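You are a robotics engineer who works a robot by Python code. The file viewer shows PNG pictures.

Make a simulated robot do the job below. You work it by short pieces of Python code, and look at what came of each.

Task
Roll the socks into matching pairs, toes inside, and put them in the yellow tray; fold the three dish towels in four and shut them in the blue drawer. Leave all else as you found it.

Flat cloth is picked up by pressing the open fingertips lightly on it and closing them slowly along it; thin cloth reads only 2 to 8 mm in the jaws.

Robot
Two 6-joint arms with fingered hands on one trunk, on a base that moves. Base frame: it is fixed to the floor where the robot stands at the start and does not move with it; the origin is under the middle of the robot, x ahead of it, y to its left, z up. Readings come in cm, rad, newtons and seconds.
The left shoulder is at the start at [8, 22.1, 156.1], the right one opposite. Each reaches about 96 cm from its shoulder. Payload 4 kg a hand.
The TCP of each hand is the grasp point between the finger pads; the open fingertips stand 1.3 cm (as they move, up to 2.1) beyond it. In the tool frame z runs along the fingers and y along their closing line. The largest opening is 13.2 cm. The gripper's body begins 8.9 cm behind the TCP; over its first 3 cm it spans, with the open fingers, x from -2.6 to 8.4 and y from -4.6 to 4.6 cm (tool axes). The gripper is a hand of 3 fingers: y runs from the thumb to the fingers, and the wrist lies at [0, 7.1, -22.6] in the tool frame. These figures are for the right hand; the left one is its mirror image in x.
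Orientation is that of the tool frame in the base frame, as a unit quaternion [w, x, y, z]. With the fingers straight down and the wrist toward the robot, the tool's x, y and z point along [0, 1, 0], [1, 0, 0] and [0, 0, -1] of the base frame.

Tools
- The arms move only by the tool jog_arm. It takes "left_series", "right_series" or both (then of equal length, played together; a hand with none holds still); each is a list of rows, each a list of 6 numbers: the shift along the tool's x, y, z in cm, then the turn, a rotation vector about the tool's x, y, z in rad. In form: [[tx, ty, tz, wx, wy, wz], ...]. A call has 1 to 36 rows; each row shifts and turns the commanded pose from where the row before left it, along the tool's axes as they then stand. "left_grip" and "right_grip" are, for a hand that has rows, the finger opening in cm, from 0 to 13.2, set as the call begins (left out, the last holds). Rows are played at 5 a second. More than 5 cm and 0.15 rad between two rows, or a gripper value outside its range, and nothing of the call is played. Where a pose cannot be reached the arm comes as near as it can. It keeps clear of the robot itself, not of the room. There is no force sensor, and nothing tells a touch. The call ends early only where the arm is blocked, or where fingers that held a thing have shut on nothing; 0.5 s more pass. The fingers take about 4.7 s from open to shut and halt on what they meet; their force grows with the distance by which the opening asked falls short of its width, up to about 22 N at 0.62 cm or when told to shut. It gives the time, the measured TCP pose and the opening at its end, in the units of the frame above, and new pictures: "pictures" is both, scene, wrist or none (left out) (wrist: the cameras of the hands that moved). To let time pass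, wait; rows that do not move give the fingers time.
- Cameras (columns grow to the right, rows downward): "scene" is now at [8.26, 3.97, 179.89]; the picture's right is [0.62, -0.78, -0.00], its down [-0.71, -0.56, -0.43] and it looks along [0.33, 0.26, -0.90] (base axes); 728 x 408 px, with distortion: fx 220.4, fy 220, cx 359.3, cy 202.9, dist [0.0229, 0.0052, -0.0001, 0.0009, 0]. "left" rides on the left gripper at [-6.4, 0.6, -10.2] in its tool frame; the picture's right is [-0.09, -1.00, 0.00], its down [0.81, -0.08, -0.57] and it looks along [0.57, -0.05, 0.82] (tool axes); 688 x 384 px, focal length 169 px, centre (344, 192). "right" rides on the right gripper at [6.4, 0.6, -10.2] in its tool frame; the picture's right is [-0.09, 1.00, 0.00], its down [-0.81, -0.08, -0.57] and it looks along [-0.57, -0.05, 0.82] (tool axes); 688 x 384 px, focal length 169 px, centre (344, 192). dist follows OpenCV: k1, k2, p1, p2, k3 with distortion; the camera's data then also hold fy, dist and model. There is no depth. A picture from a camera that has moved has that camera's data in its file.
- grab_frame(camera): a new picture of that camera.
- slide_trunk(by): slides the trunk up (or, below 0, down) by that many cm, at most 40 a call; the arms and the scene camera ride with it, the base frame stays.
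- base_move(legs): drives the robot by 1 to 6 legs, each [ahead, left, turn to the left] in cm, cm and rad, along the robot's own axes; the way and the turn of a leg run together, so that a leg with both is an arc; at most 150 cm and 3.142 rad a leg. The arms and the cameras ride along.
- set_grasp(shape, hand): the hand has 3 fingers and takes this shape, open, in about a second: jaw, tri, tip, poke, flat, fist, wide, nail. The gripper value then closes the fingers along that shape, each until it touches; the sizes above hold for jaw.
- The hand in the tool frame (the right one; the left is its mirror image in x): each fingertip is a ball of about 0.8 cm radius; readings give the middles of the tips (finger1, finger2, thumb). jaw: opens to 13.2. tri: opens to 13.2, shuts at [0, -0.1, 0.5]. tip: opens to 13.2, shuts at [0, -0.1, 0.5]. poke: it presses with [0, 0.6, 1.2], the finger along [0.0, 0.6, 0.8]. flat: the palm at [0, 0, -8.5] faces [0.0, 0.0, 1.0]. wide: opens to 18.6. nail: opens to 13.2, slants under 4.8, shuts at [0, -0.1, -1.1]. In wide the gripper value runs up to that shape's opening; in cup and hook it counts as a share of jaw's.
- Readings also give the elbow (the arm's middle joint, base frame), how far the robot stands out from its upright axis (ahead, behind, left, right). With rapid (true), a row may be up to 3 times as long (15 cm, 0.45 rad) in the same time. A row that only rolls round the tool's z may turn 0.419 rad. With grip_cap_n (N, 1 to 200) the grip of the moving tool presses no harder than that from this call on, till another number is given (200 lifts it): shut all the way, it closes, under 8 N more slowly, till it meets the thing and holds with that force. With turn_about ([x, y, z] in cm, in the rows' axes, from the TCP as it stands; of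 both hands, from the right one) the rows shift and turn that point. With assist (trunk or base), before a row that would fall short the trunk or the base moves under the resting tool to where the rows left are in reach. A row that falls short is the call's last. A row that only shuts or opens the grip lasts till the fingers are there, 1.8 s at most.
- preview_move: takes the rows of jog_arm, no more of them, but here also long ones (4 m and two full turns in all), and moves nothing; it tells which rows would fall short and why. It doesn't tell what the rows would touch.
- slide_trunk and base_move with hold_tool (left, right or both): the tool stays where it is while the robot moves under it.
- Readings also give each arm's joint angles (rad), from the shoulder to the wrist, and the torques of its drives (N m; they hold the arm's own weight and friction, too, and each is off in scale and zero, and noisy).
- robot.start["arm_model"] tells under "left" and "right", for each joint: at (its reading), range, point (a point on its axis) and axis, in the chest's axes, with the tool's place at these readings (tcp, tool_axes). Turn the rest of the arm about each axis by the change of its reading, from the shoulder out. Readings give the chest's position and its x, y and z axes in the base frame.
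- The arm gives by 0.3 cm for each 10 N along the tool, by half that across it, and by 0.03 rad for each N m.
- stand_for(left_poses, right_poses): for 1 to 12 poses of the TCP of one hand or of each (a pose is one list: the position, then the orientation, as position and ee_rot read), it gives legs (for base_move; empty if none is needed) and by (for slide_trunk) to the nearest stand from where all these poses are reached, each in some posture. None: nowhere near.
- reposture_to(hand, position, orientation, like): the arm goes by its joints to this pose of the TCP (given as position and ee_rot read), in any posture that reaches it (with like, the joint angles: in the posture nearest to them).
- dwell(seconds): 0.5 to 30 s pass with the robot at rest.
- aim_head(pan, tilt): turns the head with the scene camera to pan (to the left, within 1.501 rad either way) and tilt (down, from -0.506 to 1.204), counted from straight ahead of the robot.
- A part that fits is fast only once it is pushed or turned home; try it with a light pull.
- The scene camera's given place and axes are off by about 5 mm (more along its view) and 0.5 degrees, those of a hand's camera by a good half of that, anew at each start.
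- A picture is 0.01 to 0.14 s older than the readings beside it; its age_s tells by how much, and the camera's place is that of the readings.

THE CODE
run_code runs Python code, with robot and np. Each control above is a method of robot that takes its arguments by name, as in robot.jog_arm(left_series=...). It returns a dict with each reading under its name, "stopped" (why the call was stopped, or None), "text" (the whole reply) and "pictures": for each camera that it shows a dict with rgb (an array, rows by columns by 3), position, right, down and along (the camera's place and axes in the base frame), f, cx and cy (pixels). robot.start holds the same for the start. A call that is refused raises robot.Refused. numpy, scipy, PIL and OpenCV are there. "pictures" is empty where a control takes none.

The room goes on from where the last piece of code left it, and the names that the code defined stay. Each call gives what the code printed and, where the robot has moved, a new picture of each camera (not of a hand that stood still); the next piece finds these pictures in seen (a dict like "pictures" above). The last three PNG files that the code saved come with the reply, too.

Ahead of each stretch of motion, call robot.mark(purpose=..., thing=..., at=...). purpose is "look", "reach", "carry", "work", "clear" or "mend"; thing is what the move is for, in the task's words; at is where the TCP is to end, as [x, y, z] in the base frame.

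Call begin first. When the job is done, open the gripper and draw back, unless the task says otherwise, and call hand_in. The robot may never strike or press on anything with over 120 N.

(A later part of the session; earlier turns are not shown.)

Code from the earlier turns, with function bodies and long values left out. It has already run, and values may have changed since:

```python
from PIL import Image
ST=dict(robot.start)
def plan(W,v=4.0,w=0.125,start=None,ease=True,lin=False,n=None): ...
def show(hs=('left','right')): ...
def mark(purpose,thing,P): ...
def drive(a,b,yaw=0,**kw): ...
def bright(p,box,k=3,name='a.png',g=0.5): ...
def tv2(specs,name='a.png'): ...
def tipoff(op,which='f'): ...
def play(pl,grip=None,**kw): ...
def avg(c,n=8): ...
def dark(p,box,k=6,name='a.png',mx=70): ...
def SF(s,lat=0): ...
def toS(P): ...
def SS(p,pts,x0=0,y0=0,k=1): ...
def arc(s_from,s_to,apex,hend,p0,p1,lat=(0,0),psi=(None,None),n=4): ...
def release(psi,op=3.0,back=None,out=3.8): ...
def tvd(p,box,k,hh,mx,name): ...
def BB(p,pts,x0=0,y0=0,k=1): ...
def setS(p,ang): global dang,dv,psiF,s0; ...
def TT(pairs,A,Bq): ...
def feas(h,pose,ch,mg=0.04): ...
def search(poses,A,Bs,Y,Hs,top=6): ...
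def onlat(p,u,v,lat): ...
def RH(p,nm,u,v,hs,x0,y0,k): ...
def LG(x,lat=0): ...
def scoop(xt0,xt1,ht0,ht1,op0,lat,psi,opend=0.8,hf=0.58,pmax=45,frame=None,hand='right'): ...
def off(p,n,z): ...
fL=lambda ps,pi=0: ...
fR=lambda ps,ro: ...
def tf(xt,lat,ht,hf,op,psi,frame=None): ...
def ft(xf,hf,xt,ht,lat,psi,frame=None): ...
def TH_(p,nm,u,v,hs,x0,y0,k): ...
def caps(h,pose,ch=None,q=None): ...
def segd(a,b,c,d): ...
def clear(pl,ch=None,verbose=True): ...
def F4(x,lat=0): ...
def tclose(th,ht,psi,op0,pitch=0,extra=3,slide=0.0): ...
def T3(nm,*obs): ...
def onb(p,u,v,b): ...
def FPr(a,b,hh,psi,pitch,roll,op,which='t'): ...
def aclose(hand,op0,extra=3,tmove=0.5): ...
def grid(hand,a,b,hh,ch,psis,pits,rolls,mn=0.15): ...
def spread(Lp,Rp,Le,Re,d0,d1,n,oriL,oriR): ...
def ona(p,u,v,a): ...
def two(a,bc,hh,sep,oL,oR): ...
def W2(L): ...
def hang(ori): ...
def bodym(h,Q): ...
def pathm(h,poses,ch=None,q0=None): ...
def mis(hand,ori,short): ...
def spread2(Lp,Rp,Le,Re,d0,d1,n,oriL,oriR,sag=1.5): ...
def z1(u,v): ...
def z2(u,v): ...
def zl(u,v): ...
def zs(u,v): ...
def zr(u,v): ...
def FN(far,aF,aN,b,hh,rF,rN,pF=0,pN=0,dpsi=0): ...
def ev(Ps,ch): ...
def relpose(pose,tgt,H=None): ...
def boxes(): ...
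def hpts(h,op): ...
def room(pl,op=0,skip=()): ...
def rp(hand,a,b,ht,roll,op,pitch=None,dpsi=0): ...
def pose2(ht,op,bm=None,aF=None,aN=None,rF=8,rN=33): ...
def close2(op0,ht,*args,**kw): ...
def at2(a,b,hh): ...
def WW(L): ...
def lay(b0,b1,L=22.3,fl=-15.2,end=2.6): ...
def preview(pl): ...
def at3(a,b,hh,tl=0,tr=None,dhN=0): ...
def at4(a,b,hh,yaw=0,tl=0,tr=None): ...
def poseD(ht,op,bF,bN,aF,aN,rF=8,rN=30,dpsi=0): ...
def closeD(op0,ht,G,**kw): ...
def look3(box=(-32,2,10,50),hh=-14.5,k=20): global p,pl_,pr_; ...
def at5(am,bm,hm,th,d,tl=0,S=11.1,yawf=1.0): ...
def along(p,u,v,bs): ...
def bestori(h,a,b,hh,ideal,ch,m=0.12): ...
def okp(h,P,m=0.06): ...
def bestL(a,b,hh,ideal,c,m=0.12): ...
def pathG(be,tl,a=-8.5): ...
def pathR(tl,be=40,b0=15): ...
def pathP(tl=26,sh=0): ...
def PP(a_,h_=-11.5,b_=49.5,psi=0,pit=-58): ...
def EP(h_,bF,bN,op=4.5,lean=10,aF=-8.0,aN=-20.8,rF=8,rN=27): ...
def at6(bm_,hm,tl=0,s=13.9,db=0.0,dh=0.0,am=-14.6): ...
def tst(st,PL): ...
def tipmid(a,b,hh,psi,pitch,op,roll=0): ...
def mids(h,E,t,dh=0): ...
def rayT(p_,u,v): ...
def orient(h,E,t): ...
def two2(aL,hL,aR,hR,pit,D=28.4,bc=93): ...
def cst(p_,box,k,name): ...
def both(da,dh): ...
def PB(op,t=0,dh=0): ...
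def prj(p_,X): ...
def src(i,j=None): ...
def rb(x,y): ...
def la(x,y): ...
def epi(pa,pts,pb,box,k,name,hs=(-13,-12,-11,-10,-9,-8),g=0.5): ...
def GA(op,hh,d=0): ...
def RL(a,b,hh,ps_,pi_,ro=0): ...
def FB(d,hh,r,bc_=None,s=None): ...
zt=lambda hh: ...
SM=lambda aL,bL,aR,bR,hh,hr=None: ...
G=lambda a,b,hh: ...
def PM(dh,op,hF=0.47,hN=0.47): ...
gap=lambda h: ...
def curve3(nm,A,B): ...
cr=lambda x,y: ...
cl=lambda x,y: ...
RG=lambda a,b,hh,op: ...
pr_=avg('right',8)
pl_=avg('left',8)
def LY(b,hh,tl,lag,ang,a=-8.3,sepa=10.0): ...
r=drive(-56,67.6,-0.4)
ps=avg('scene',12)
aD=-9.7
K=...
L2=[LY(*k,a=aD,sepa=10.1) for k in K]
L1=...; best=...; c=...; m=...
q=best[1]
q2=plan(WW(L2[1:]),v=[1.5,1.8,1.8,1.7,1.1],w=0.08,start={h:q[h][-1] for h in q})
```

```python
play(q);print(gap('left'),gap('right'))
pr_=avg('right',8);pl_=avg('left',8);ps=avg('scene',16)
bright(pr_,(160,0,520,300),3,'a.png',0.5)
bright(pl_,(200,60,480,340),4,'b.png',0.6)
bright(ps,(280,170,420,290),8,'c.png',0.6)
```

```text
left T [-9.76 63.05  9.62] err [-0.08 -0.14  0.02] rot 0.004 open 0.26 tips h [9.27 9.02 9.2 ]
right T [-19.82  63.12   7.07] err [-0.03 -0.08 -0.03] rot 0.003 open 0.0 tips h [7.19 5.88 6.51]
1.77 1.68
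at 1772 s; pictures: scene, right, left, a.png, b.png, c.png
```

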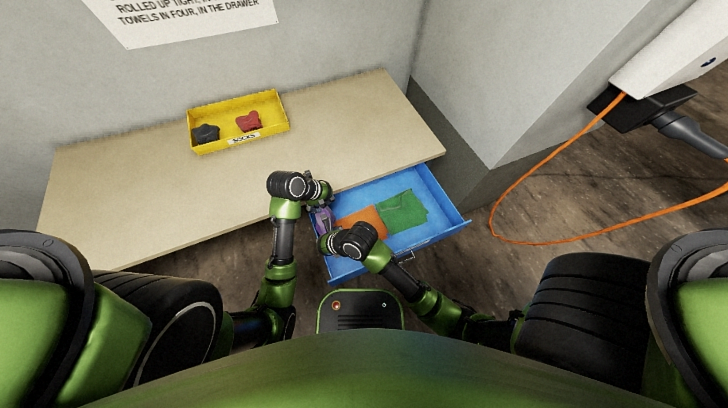

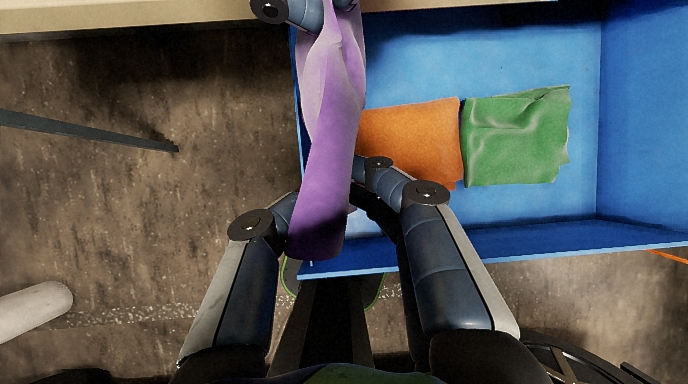

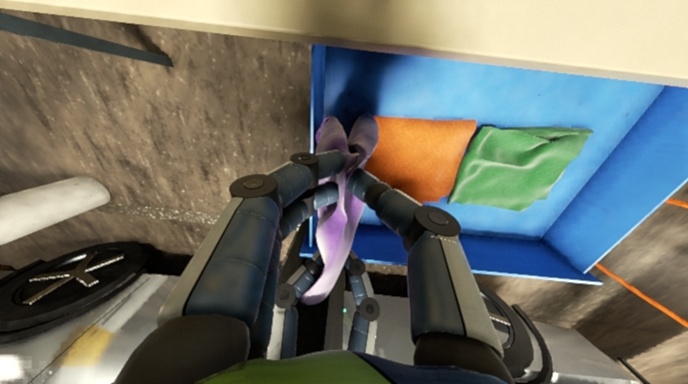

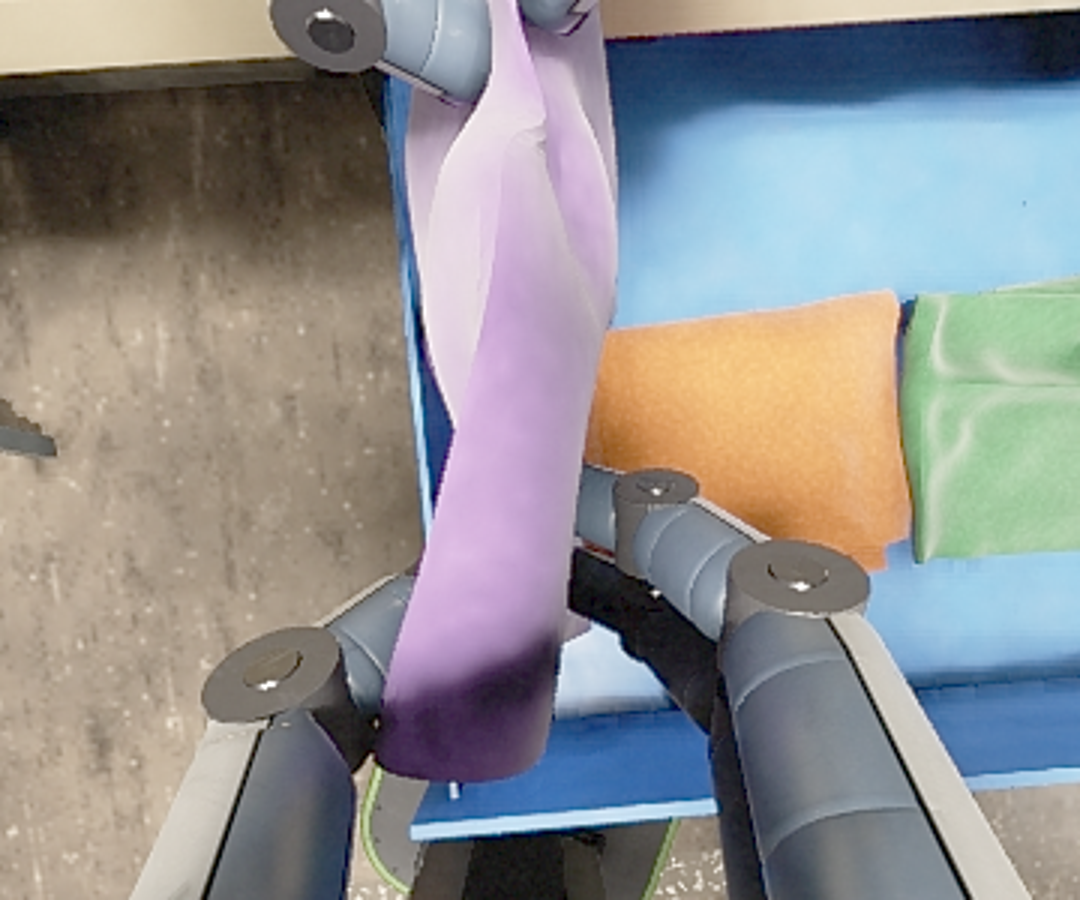

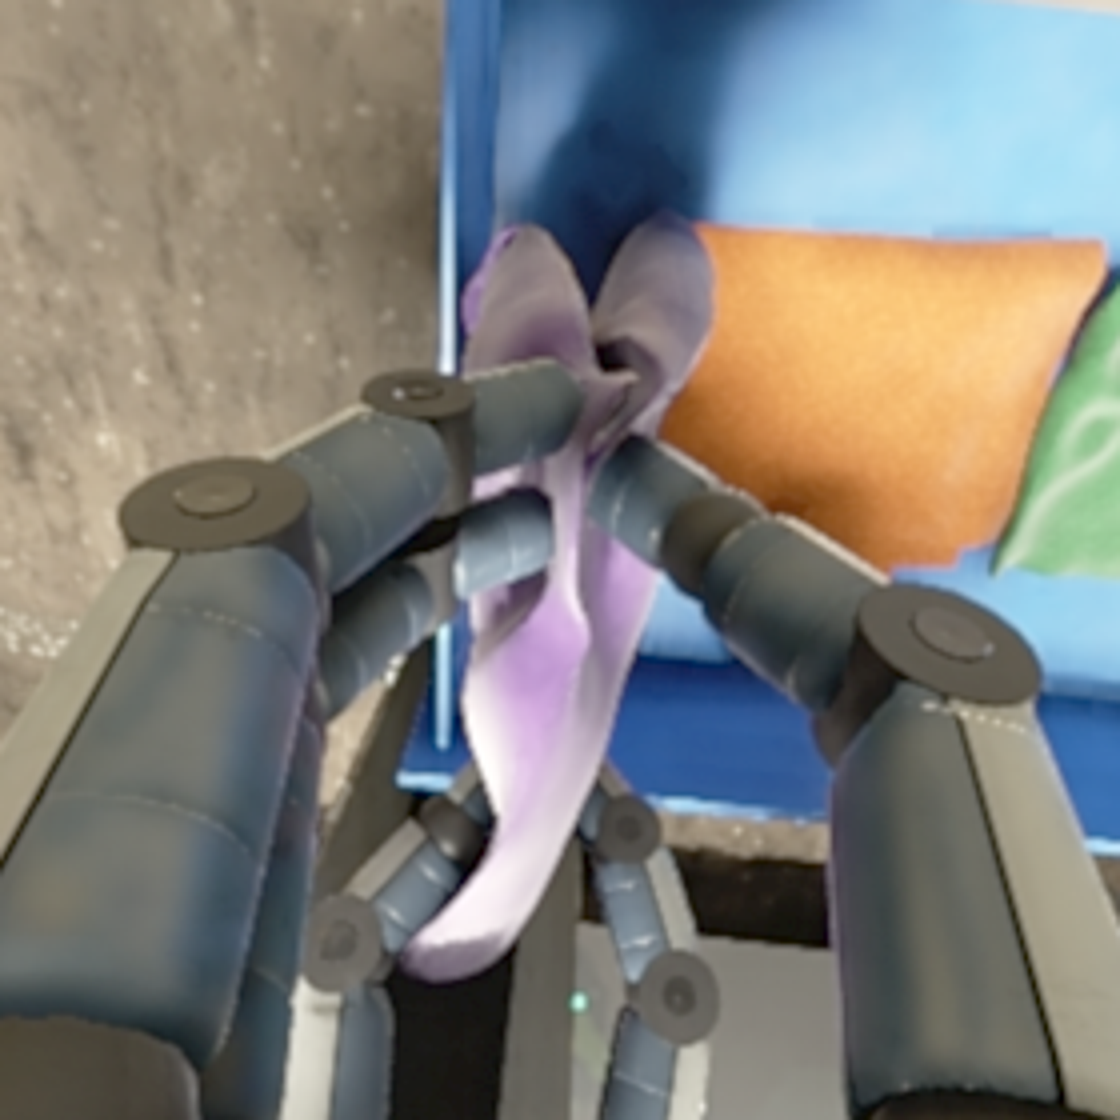

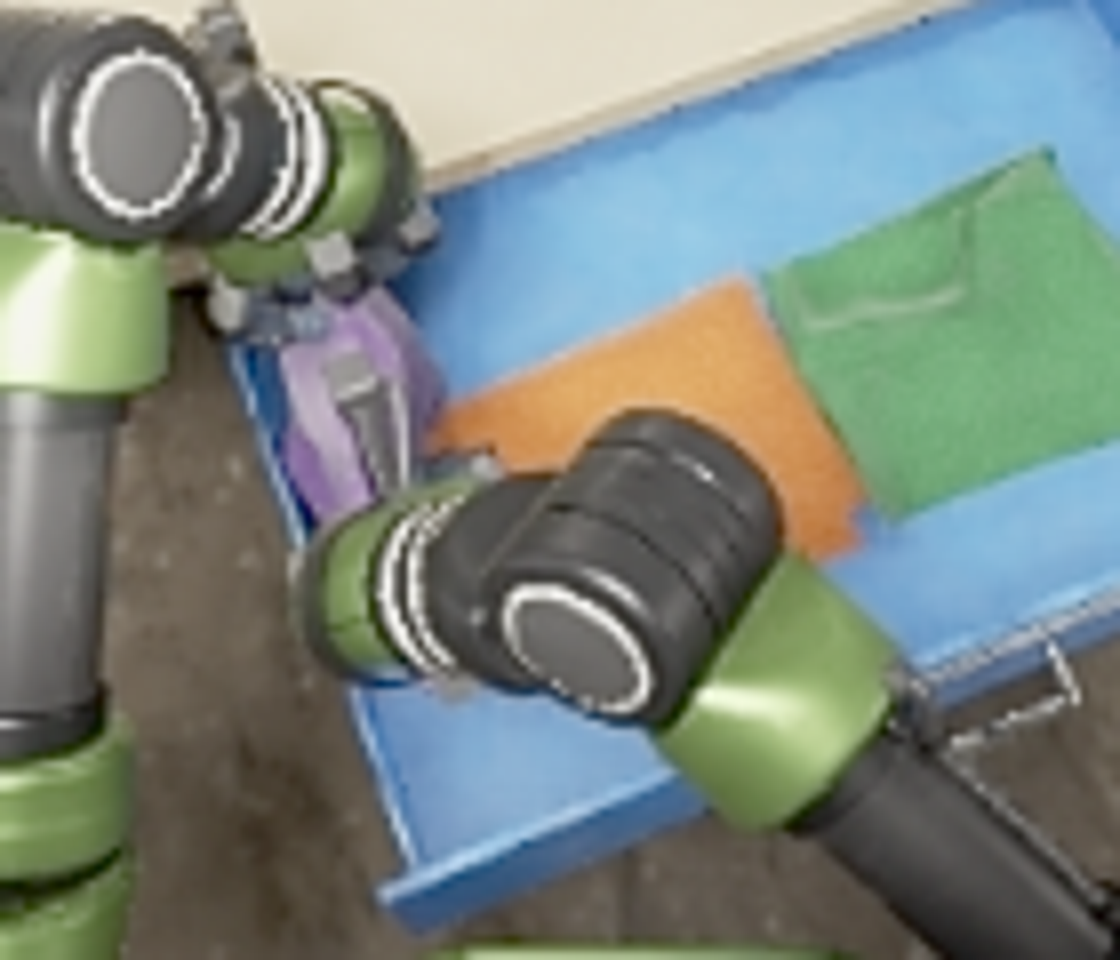

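```python
K=[(62.8,7.0,2,2.5,0),(58.8,5.0,7,2.5,10),(53,1.6,14,2.5,24),(47.5,-3.3,21,2.5,44),(43.4,-7.9,24,2.4,64),(40.8,-10.1,24,2.3,78)]
L2=[LY(*k,a=aD,sepa=10.1) for k in K]
q2=plan(WW(L2),v=[1.2,1.6,1.8,1.8,1.6,1.0],w=0.08);m=[pathm(h,q2[h]) for h in q2];c=clear(q2);rm=room(q2,0);print(m,rm,room(WW(L2[-1:]),3));assert min(x[0] for x in m)>0.04 and c[0]>0.7 and min(x[1][0] for x in rm)>1
mark('carry','purple dish towel',L2[-1]['left'])
play(q2);print(gap('left'),gap('right'))
pr_=avg('right',8);pl_=avg('left',8);ps=avg('scene',16)
bright(pr_,(100,0,480,300),3,'a.png',0.5)
bright(pl_,(140,40,480,340),4,'b.png',0.6)
tv2([(ps,(-32,2,30,70),22,-12.5,0.7)],'c.png')
```

```text
clearance (np.float64(2.3), 0, 'body', 'cam')
[(0.37, 3.0, 0.09), (0.44, 3.0, 0.08)] [('left', (2.8, 21, 'cam', 'top')), ('right', (2.1, 21, 'body', 'panel'))] [('left', (2.8, 0, 'cam', 'top')), ('right', (2.1, 0, 'body', 'panel'))]
left T [ -9.77  40.69 -10.07] err [-0.09 -0.1   0.03] rot 0.005 open 0.26 tips h [-10.13 -10.3  -10.71]
right T [-19.84  42.93 -10.6 ] err [-0.05 -0.11 -0.02] rot 0.003 open 0.0 tips h [-10.75 -12.05 -10.77]
1.58 1.68
at 1778 s; pictures: scene, right, left, a.png, b.png, c.png
```

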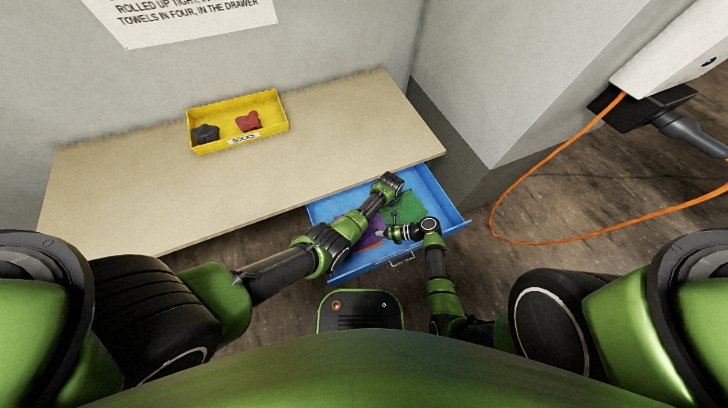

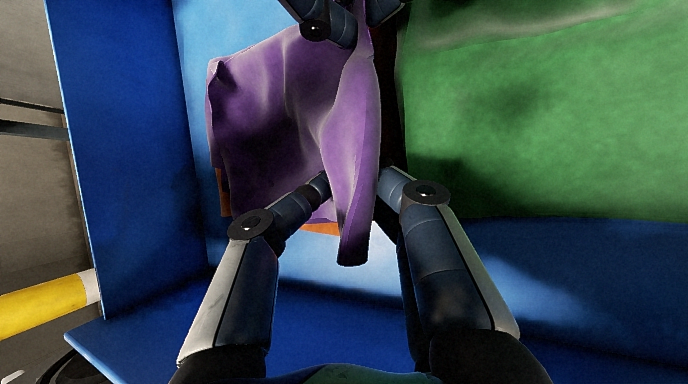

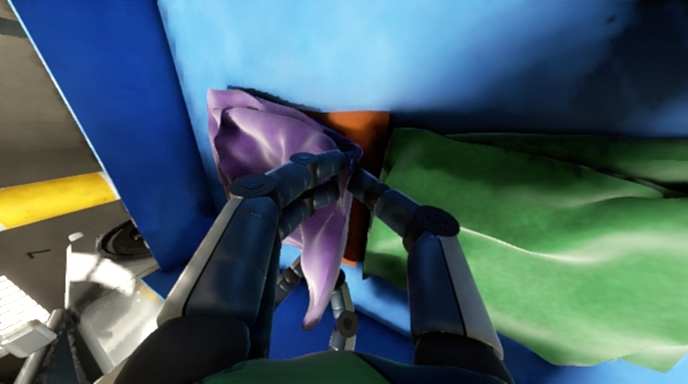

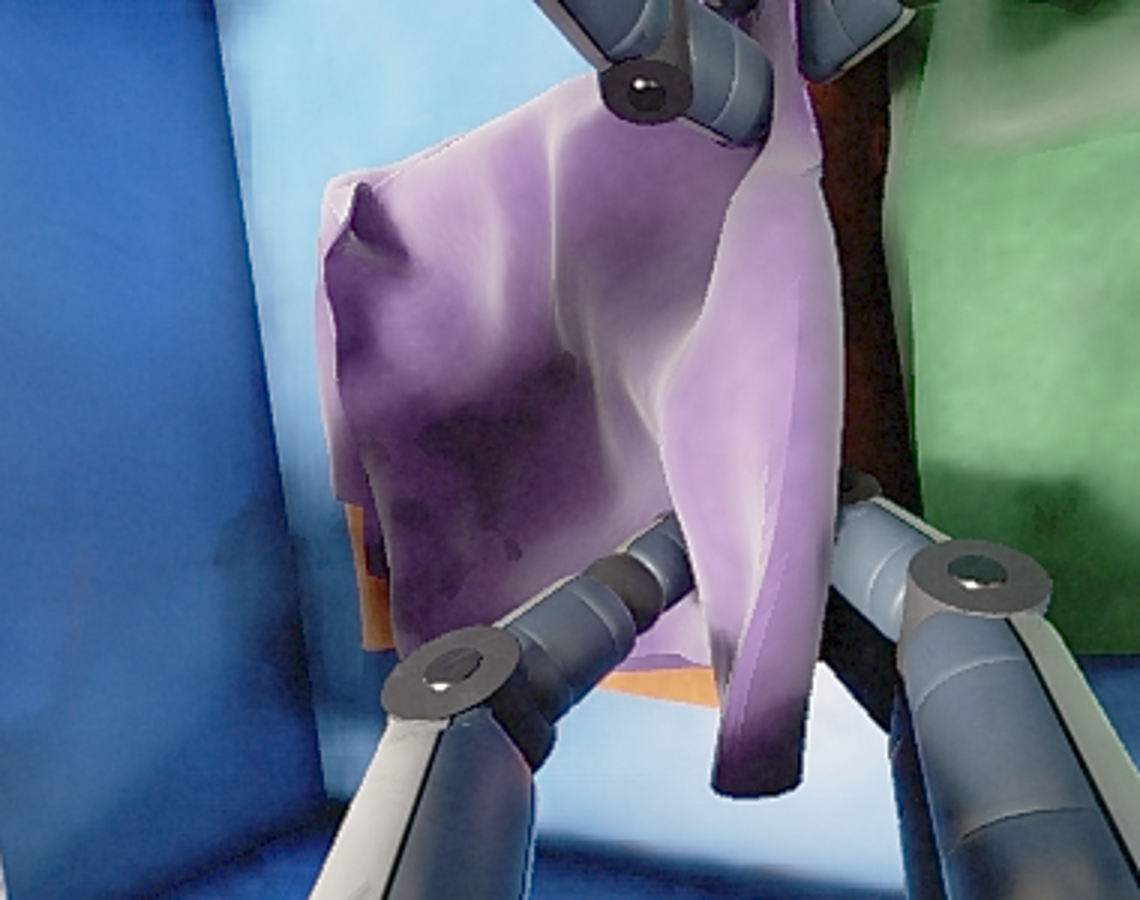

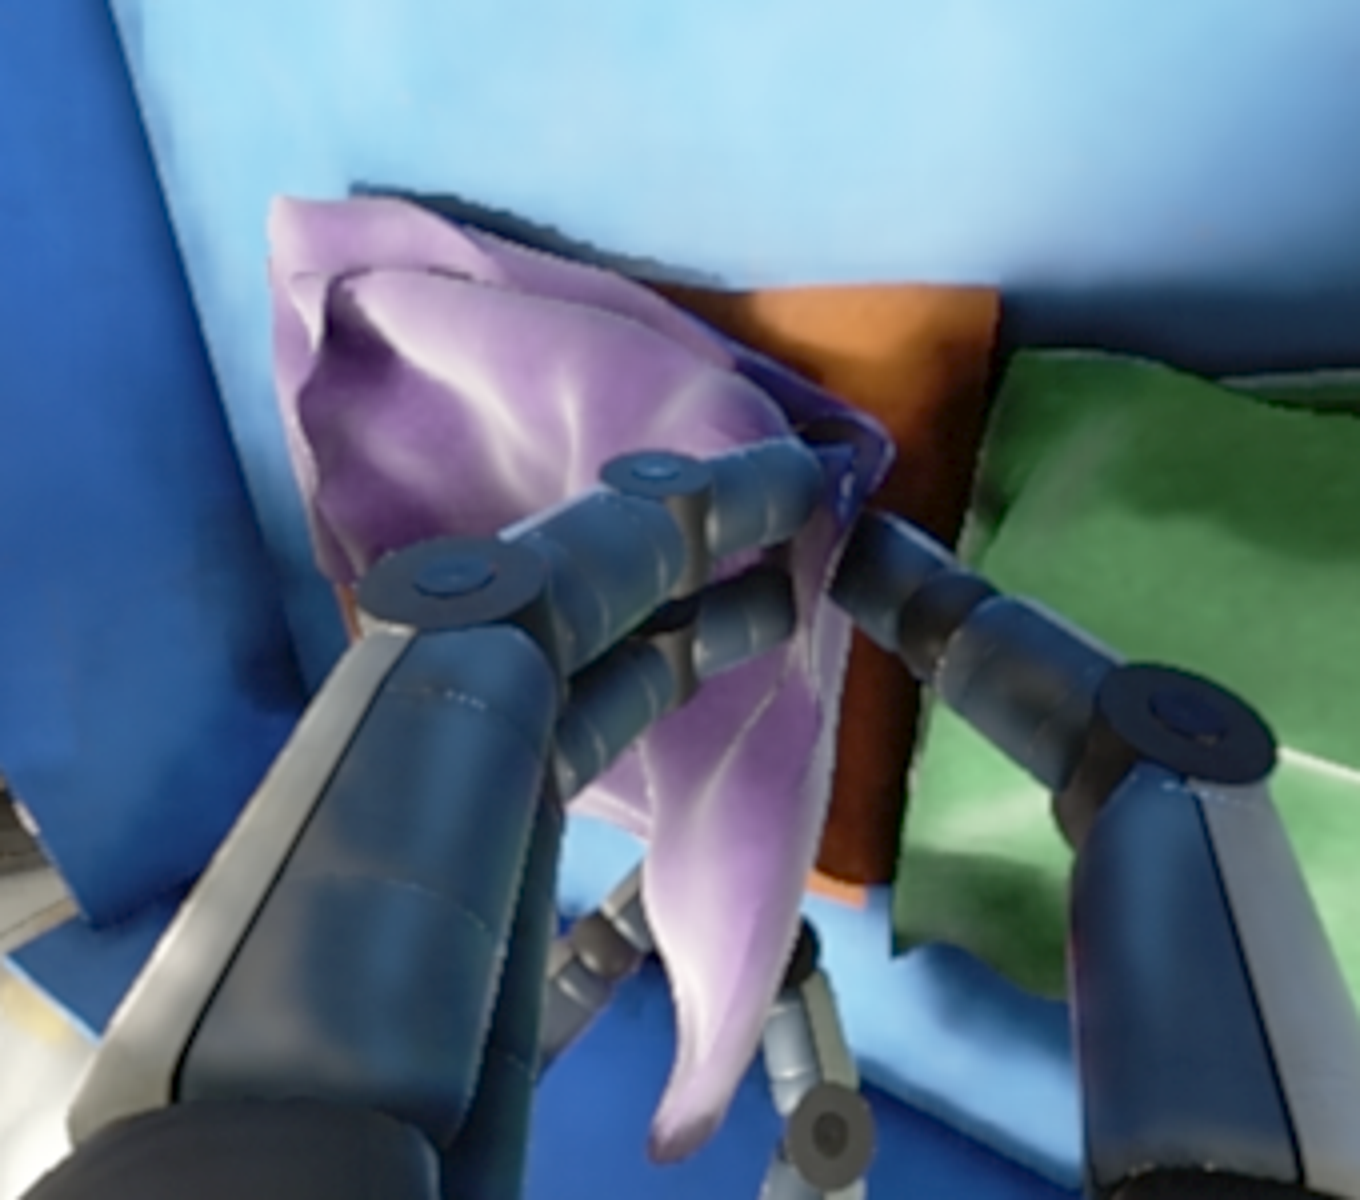

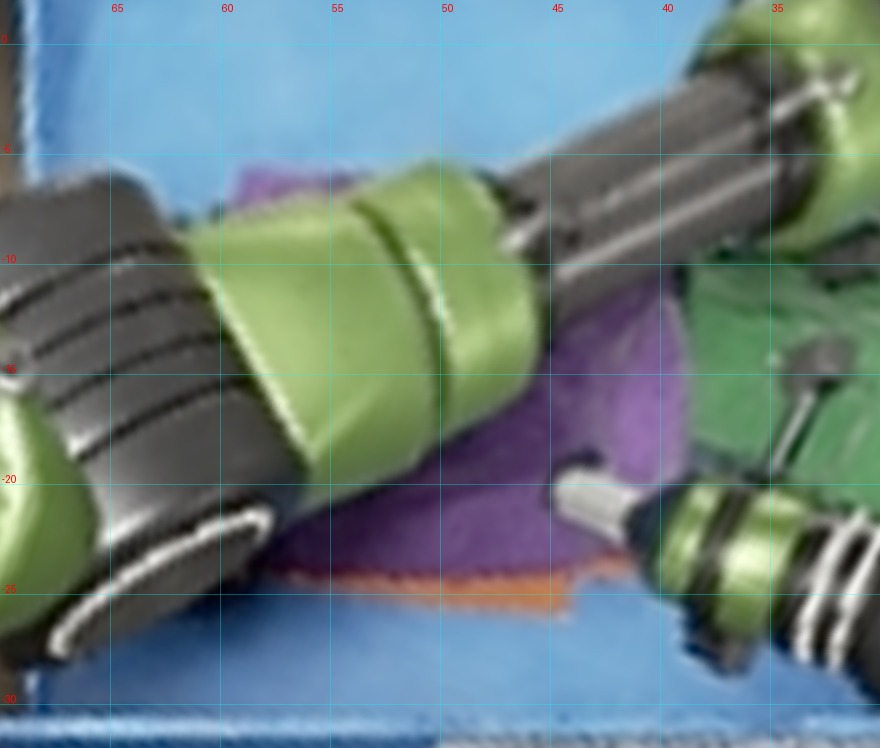

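```python
pr_=avg('right',20);pl_=avg('left',16)
tv2([(pr_,(-30,0,36,68),22,-12.8,0.4),(pl_,(-30,0,36,68),22,-12.8,0.5)],'c.png')
bright(pr_,(195,45,275,235),7,'a.png',0.35)
bright(pl_,(195,75,275,210),8,'b.png',0.5)
print(ST['left_fingertips'])
```

```text
[[-1.23, 0.69, 0.58], [1.31, 0.83, 0.47], [-0.01, -0.82, 0.32]]
at 1778 s; pictures: c.png, a.png, b.png
```

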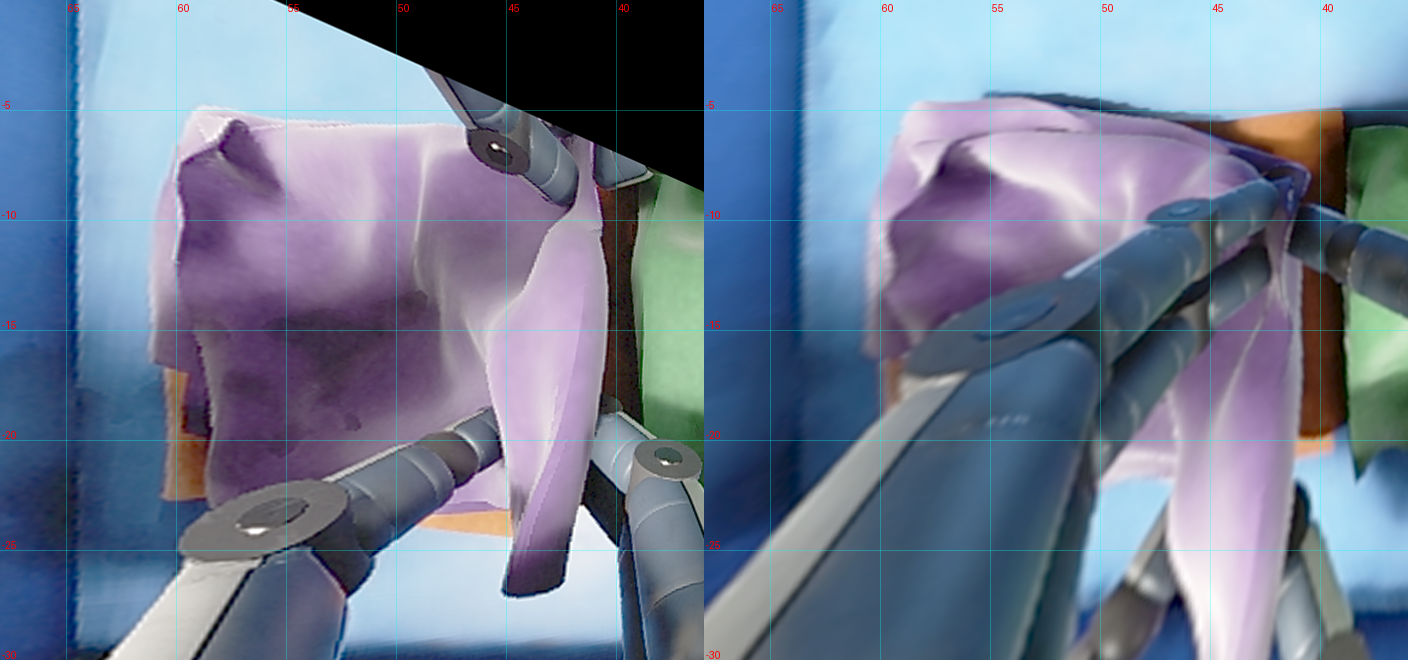

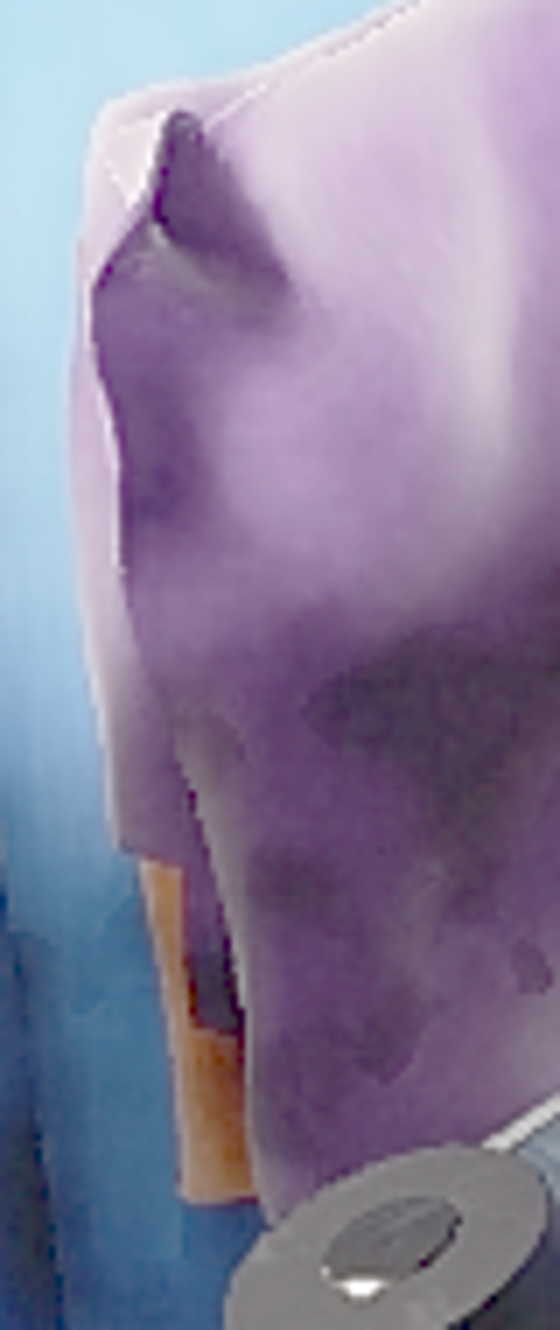

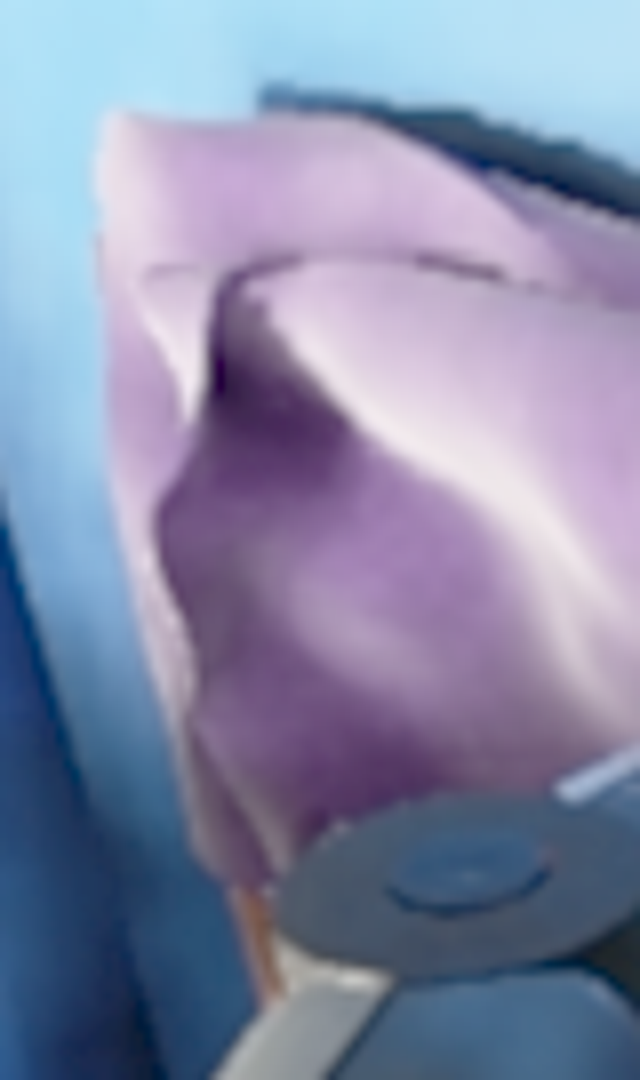

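```python
pr_=avg('right',60)
def enh(p,box,k,name,lo=1,hi=99,g=0.6):
    x0,y0,x1,y1=box;im=p['rgbf'][y0:y1,x0:x1];a_,b_=np.percentile(im,lo),np.percentile(im,hi)
    im=np.clip((im-a_)/(b_-a_),0,1)**g
    Image.fromarray((255*im).astype(np.uint8)).resize(((x1-x0)*k,(y1-y0)*k),Image.LANCZOS).save(name)
enh(pr_,(205,135,255,225),13,'a.png',1,85)
enh(pr_,(285,185,350,245),14,'b.png',1,85,0.9)
pl_=avg('left',30);enh(pl_,(270,215,320,265),18,'c.png',1,99,1.2)
```

```text
at 1778 s; pictures: a.png, b.png, c.png
```

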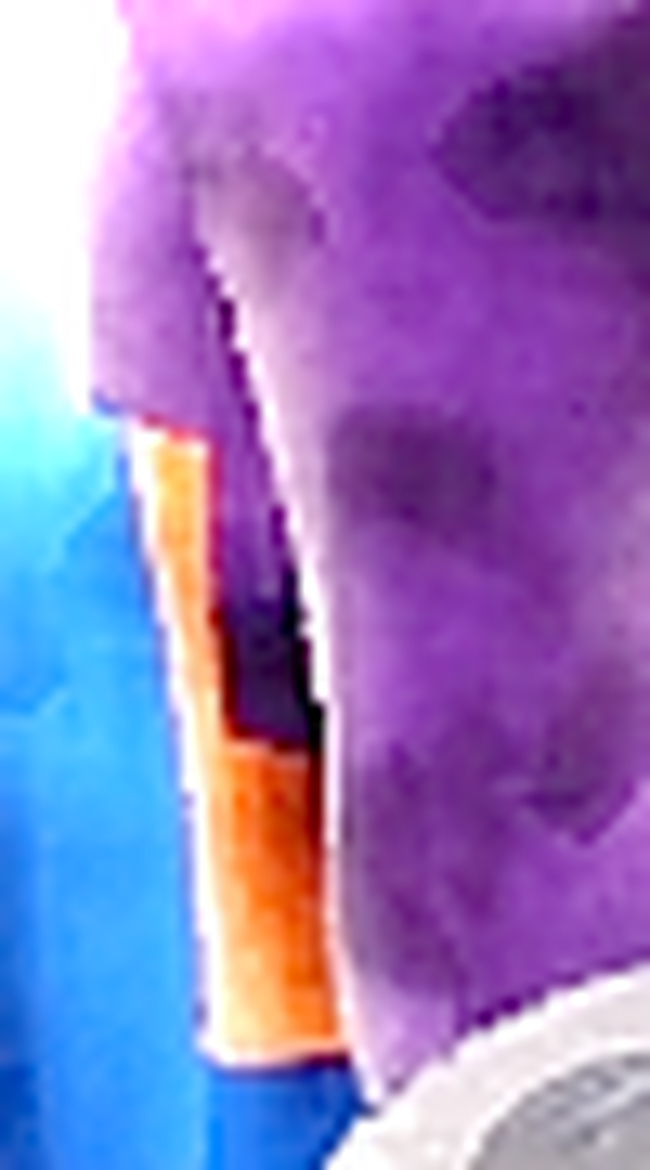

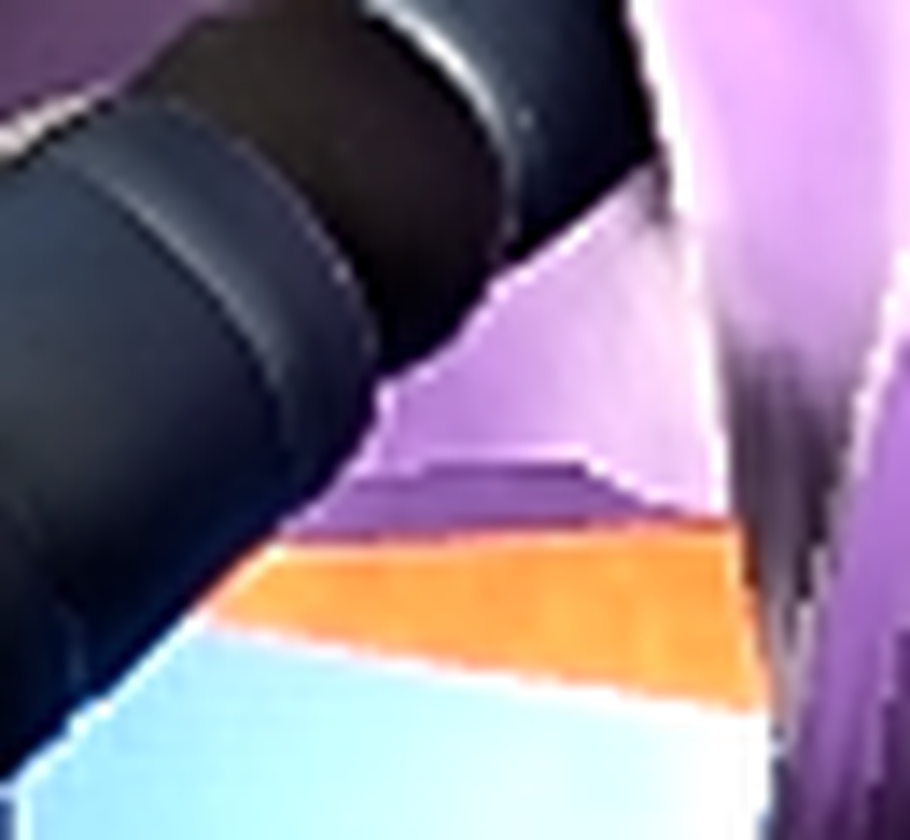

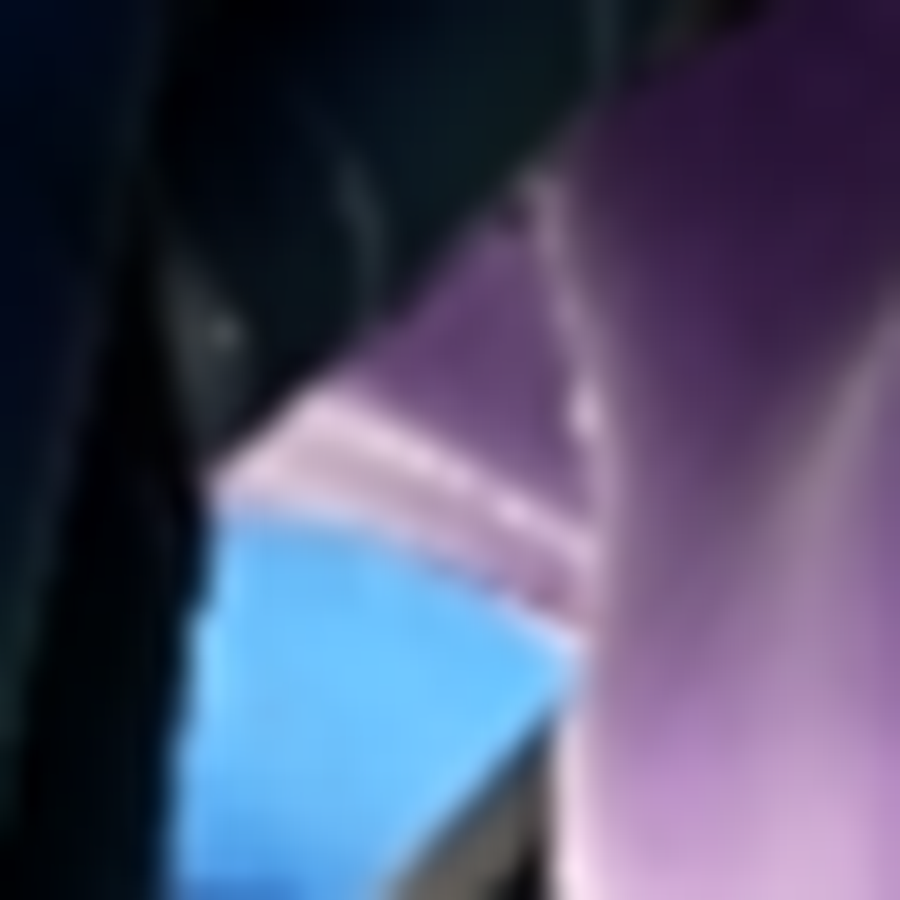

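```python
R0=LY(40.4,-9.5,24,2.3,78,a=aD,sepa=10.1)
L3=[LY(38.6,-8.6,24,1.8,80,a=aD,sepa=10.1),LY(37.3,-6.6,22,1.2,80,a=aD,sepa=10.2),LY(39,-1.5,15,0.6,80,a=aD,sepa=10.3),LY(45,5.5,4,0.3,60,a=aD,sepa=10.4)]
qa=plan(WW([R0]),n=6,ease=False)
qb=plan(WW(L3),v=[0.7,1.0,2.0,2.4],w=0.09,start={h:qa[h][-1] for h in qa})
m=[pathm(h,qa[h]+qb[h]) for h in qa];c=clear(qb);rm=room(qb,4);print(m,rm,room(qa,3));assert min(x[0] for x in m)>0.03 and c[0]>0.7 and min(x[1][0] for x in rm)>1
mark('clear','purple dish towel',L3[-1]['left'])
play(qa,grip={'left':3,'right':3});play(qb,grip={'left':4,'right':4})
pr_=avg('right',12);pl_=avg('left',12);ps=avg('scene',16)
tv2([(pr_,(-30,0,32,66),21,-12.5,0.5),(pl_,(-30,0,32,66),21,-12.5,0.55)],'c.png')
bright(pr_,(200,40,440,240),5,'a.png',0.5)
bright(pl_,(200,60,440,260),5,'b.png',0.6)
```

```text
clearance (np.float64(2.3), 10, 'body', 'cam')
[(0.46, 11.1, 0.17), (0.37, 2.7, 0.1)] [('left', (2.9, 0, 'cam', 'top')), ('right', (2.5, 0, 'body', 'panel'))] [('left', (2.8, 0, 'cam', 'top')), ('right', (2.2, 0, 'body', 'panel'))]
left T [-9.72 40.25 -9.5 ] err [-0.04 -0.15  0.  ] rot 0.005 open 3.12 tips h [ -8.8   -9.12 -10.89]
right T [-19.86  42.51 -10.03] err [-0.07 -0.13 -0.05] rot 0.003 open 2.99 tips h [-10.57 -11.71  -9.6 ]
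left T [-9.71 44.89  5.48] err [-0.02 -0.11 -0.02] rot 0.004 open 4.08 tips h [5.39 5.07 4.88]
right T [-20.15  45.11   5.33] err [-0.07 -0.15 -0.02] rot 0.004 open 3.95 tips h [5.61 4.34 4.95]
at 1783 s; pictures: scene, right, left, c.png, a.png, b.png
```

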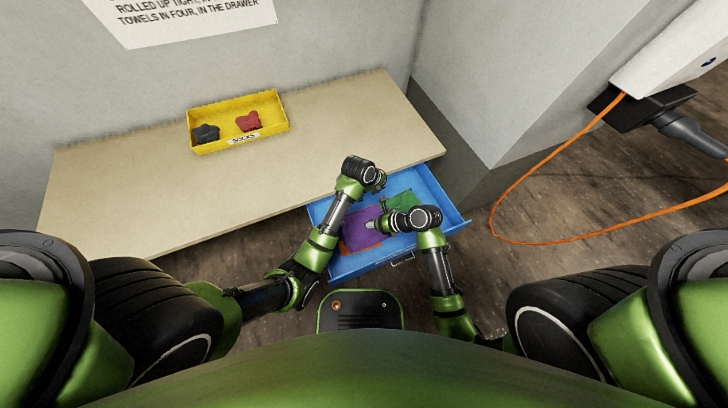

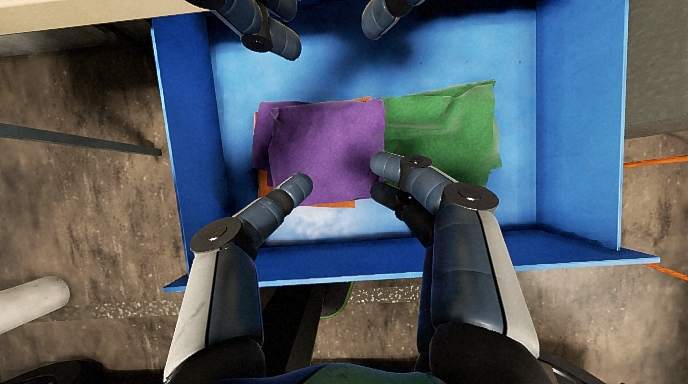

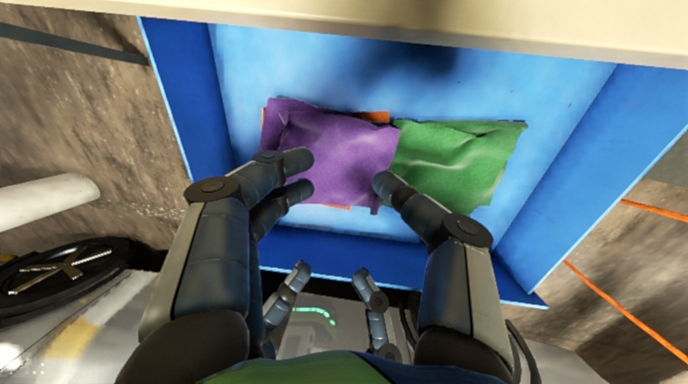

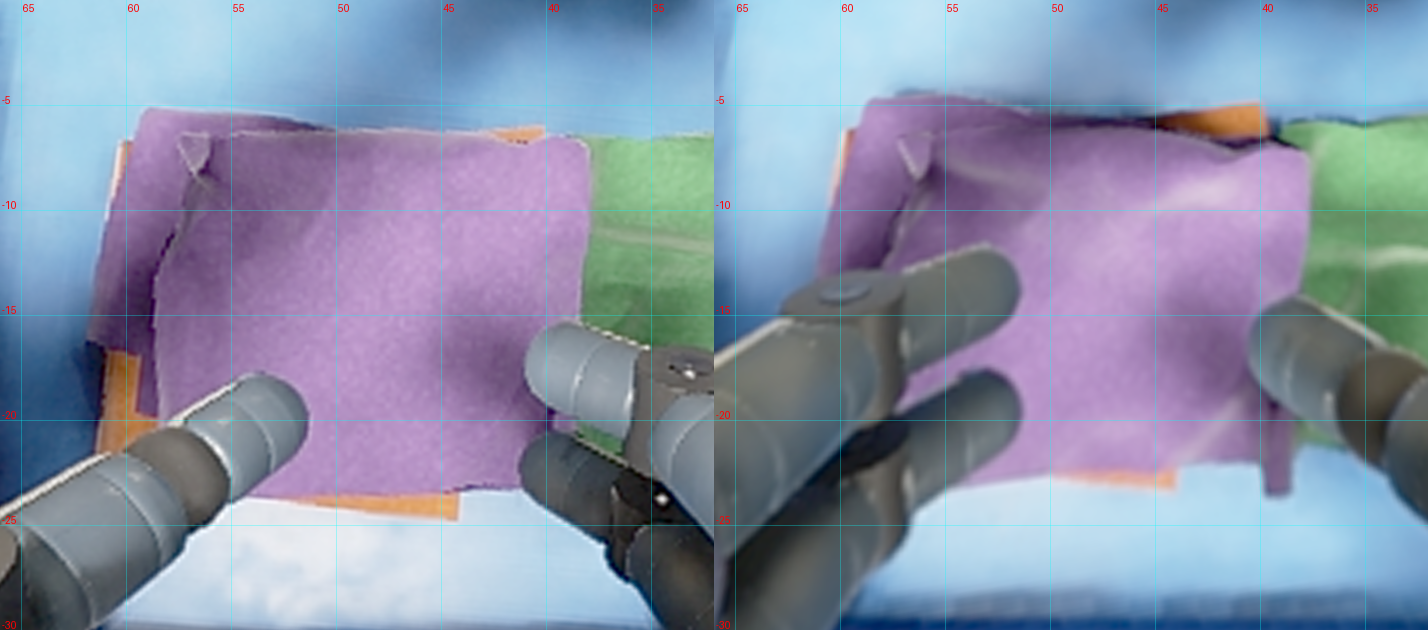

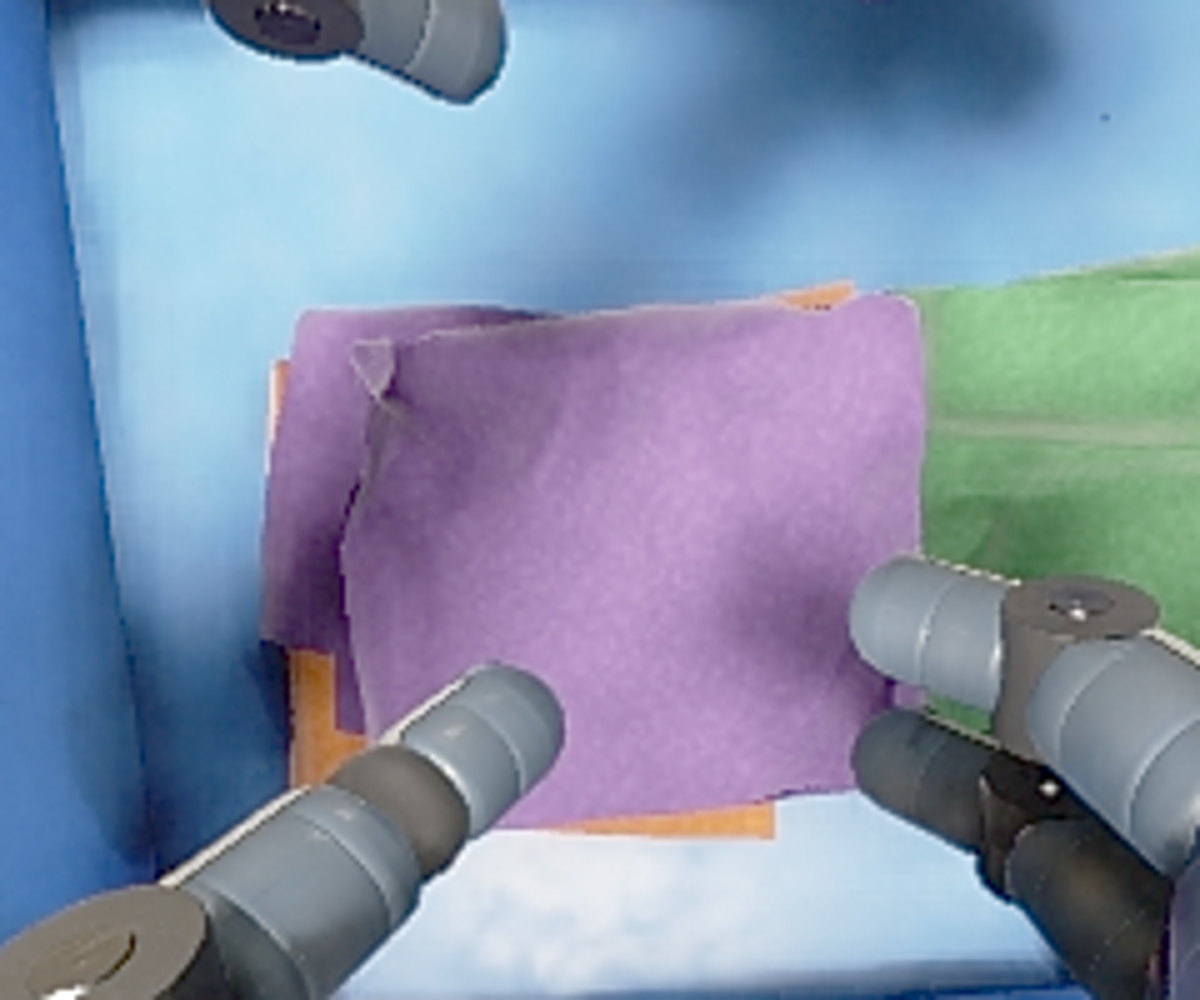

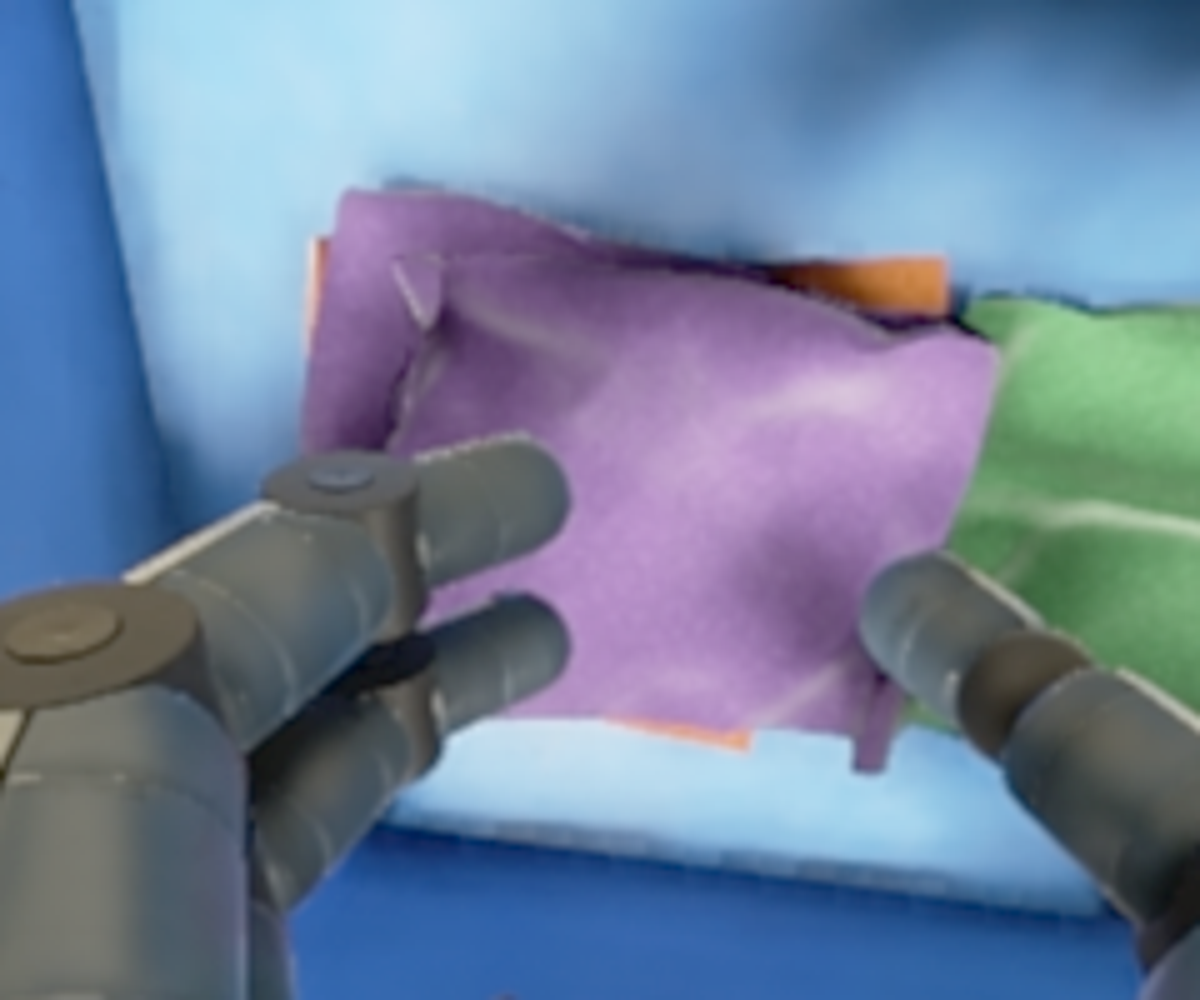

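```python
ps=avg('scene',40);pr_=avg('right',20);pl_=avg('left',20)
tv2([(ps,(-30,0,34,68),30,-12.5,0.7)],'c.png')
enh(ps,(332,200,392,258),18,'a.png',1,99,0.8)
enh(pr_,(245,90,315,215),9,'b.png',1,90,0.8)
T3('crease tip',(pr_,270,108.6),(pl_,278.6,111.6))
T3('inner far corner',(pr_,260.5,102.5),(pl_,269,98.2))
T3('orange far corner',(pr_,254.5,112.5),(pl_,262,107.6))
T3('purple far right',(pr_,383,100),(pl_,399.5,129))
T3('orange near step',(pr_,354.7,207.4),(pl_,349.5,209.8))
```

```text
crease tip [ -6.6  57.2 -12.3] [0.12 0.12]
inner far corner [ -4.8  59.2 -13.5] [0.19 0.19]
orange far corner [ -6.3  60.7 -13.8] [0.16 0.16]
purple far right [ -7.2  38.  -11.9] [0.1 0.1]
orange near step [-25.4  44.  -15.7] [0.1 0.1]
at 1783 s; pictures: c.png, a.png, b.png
```

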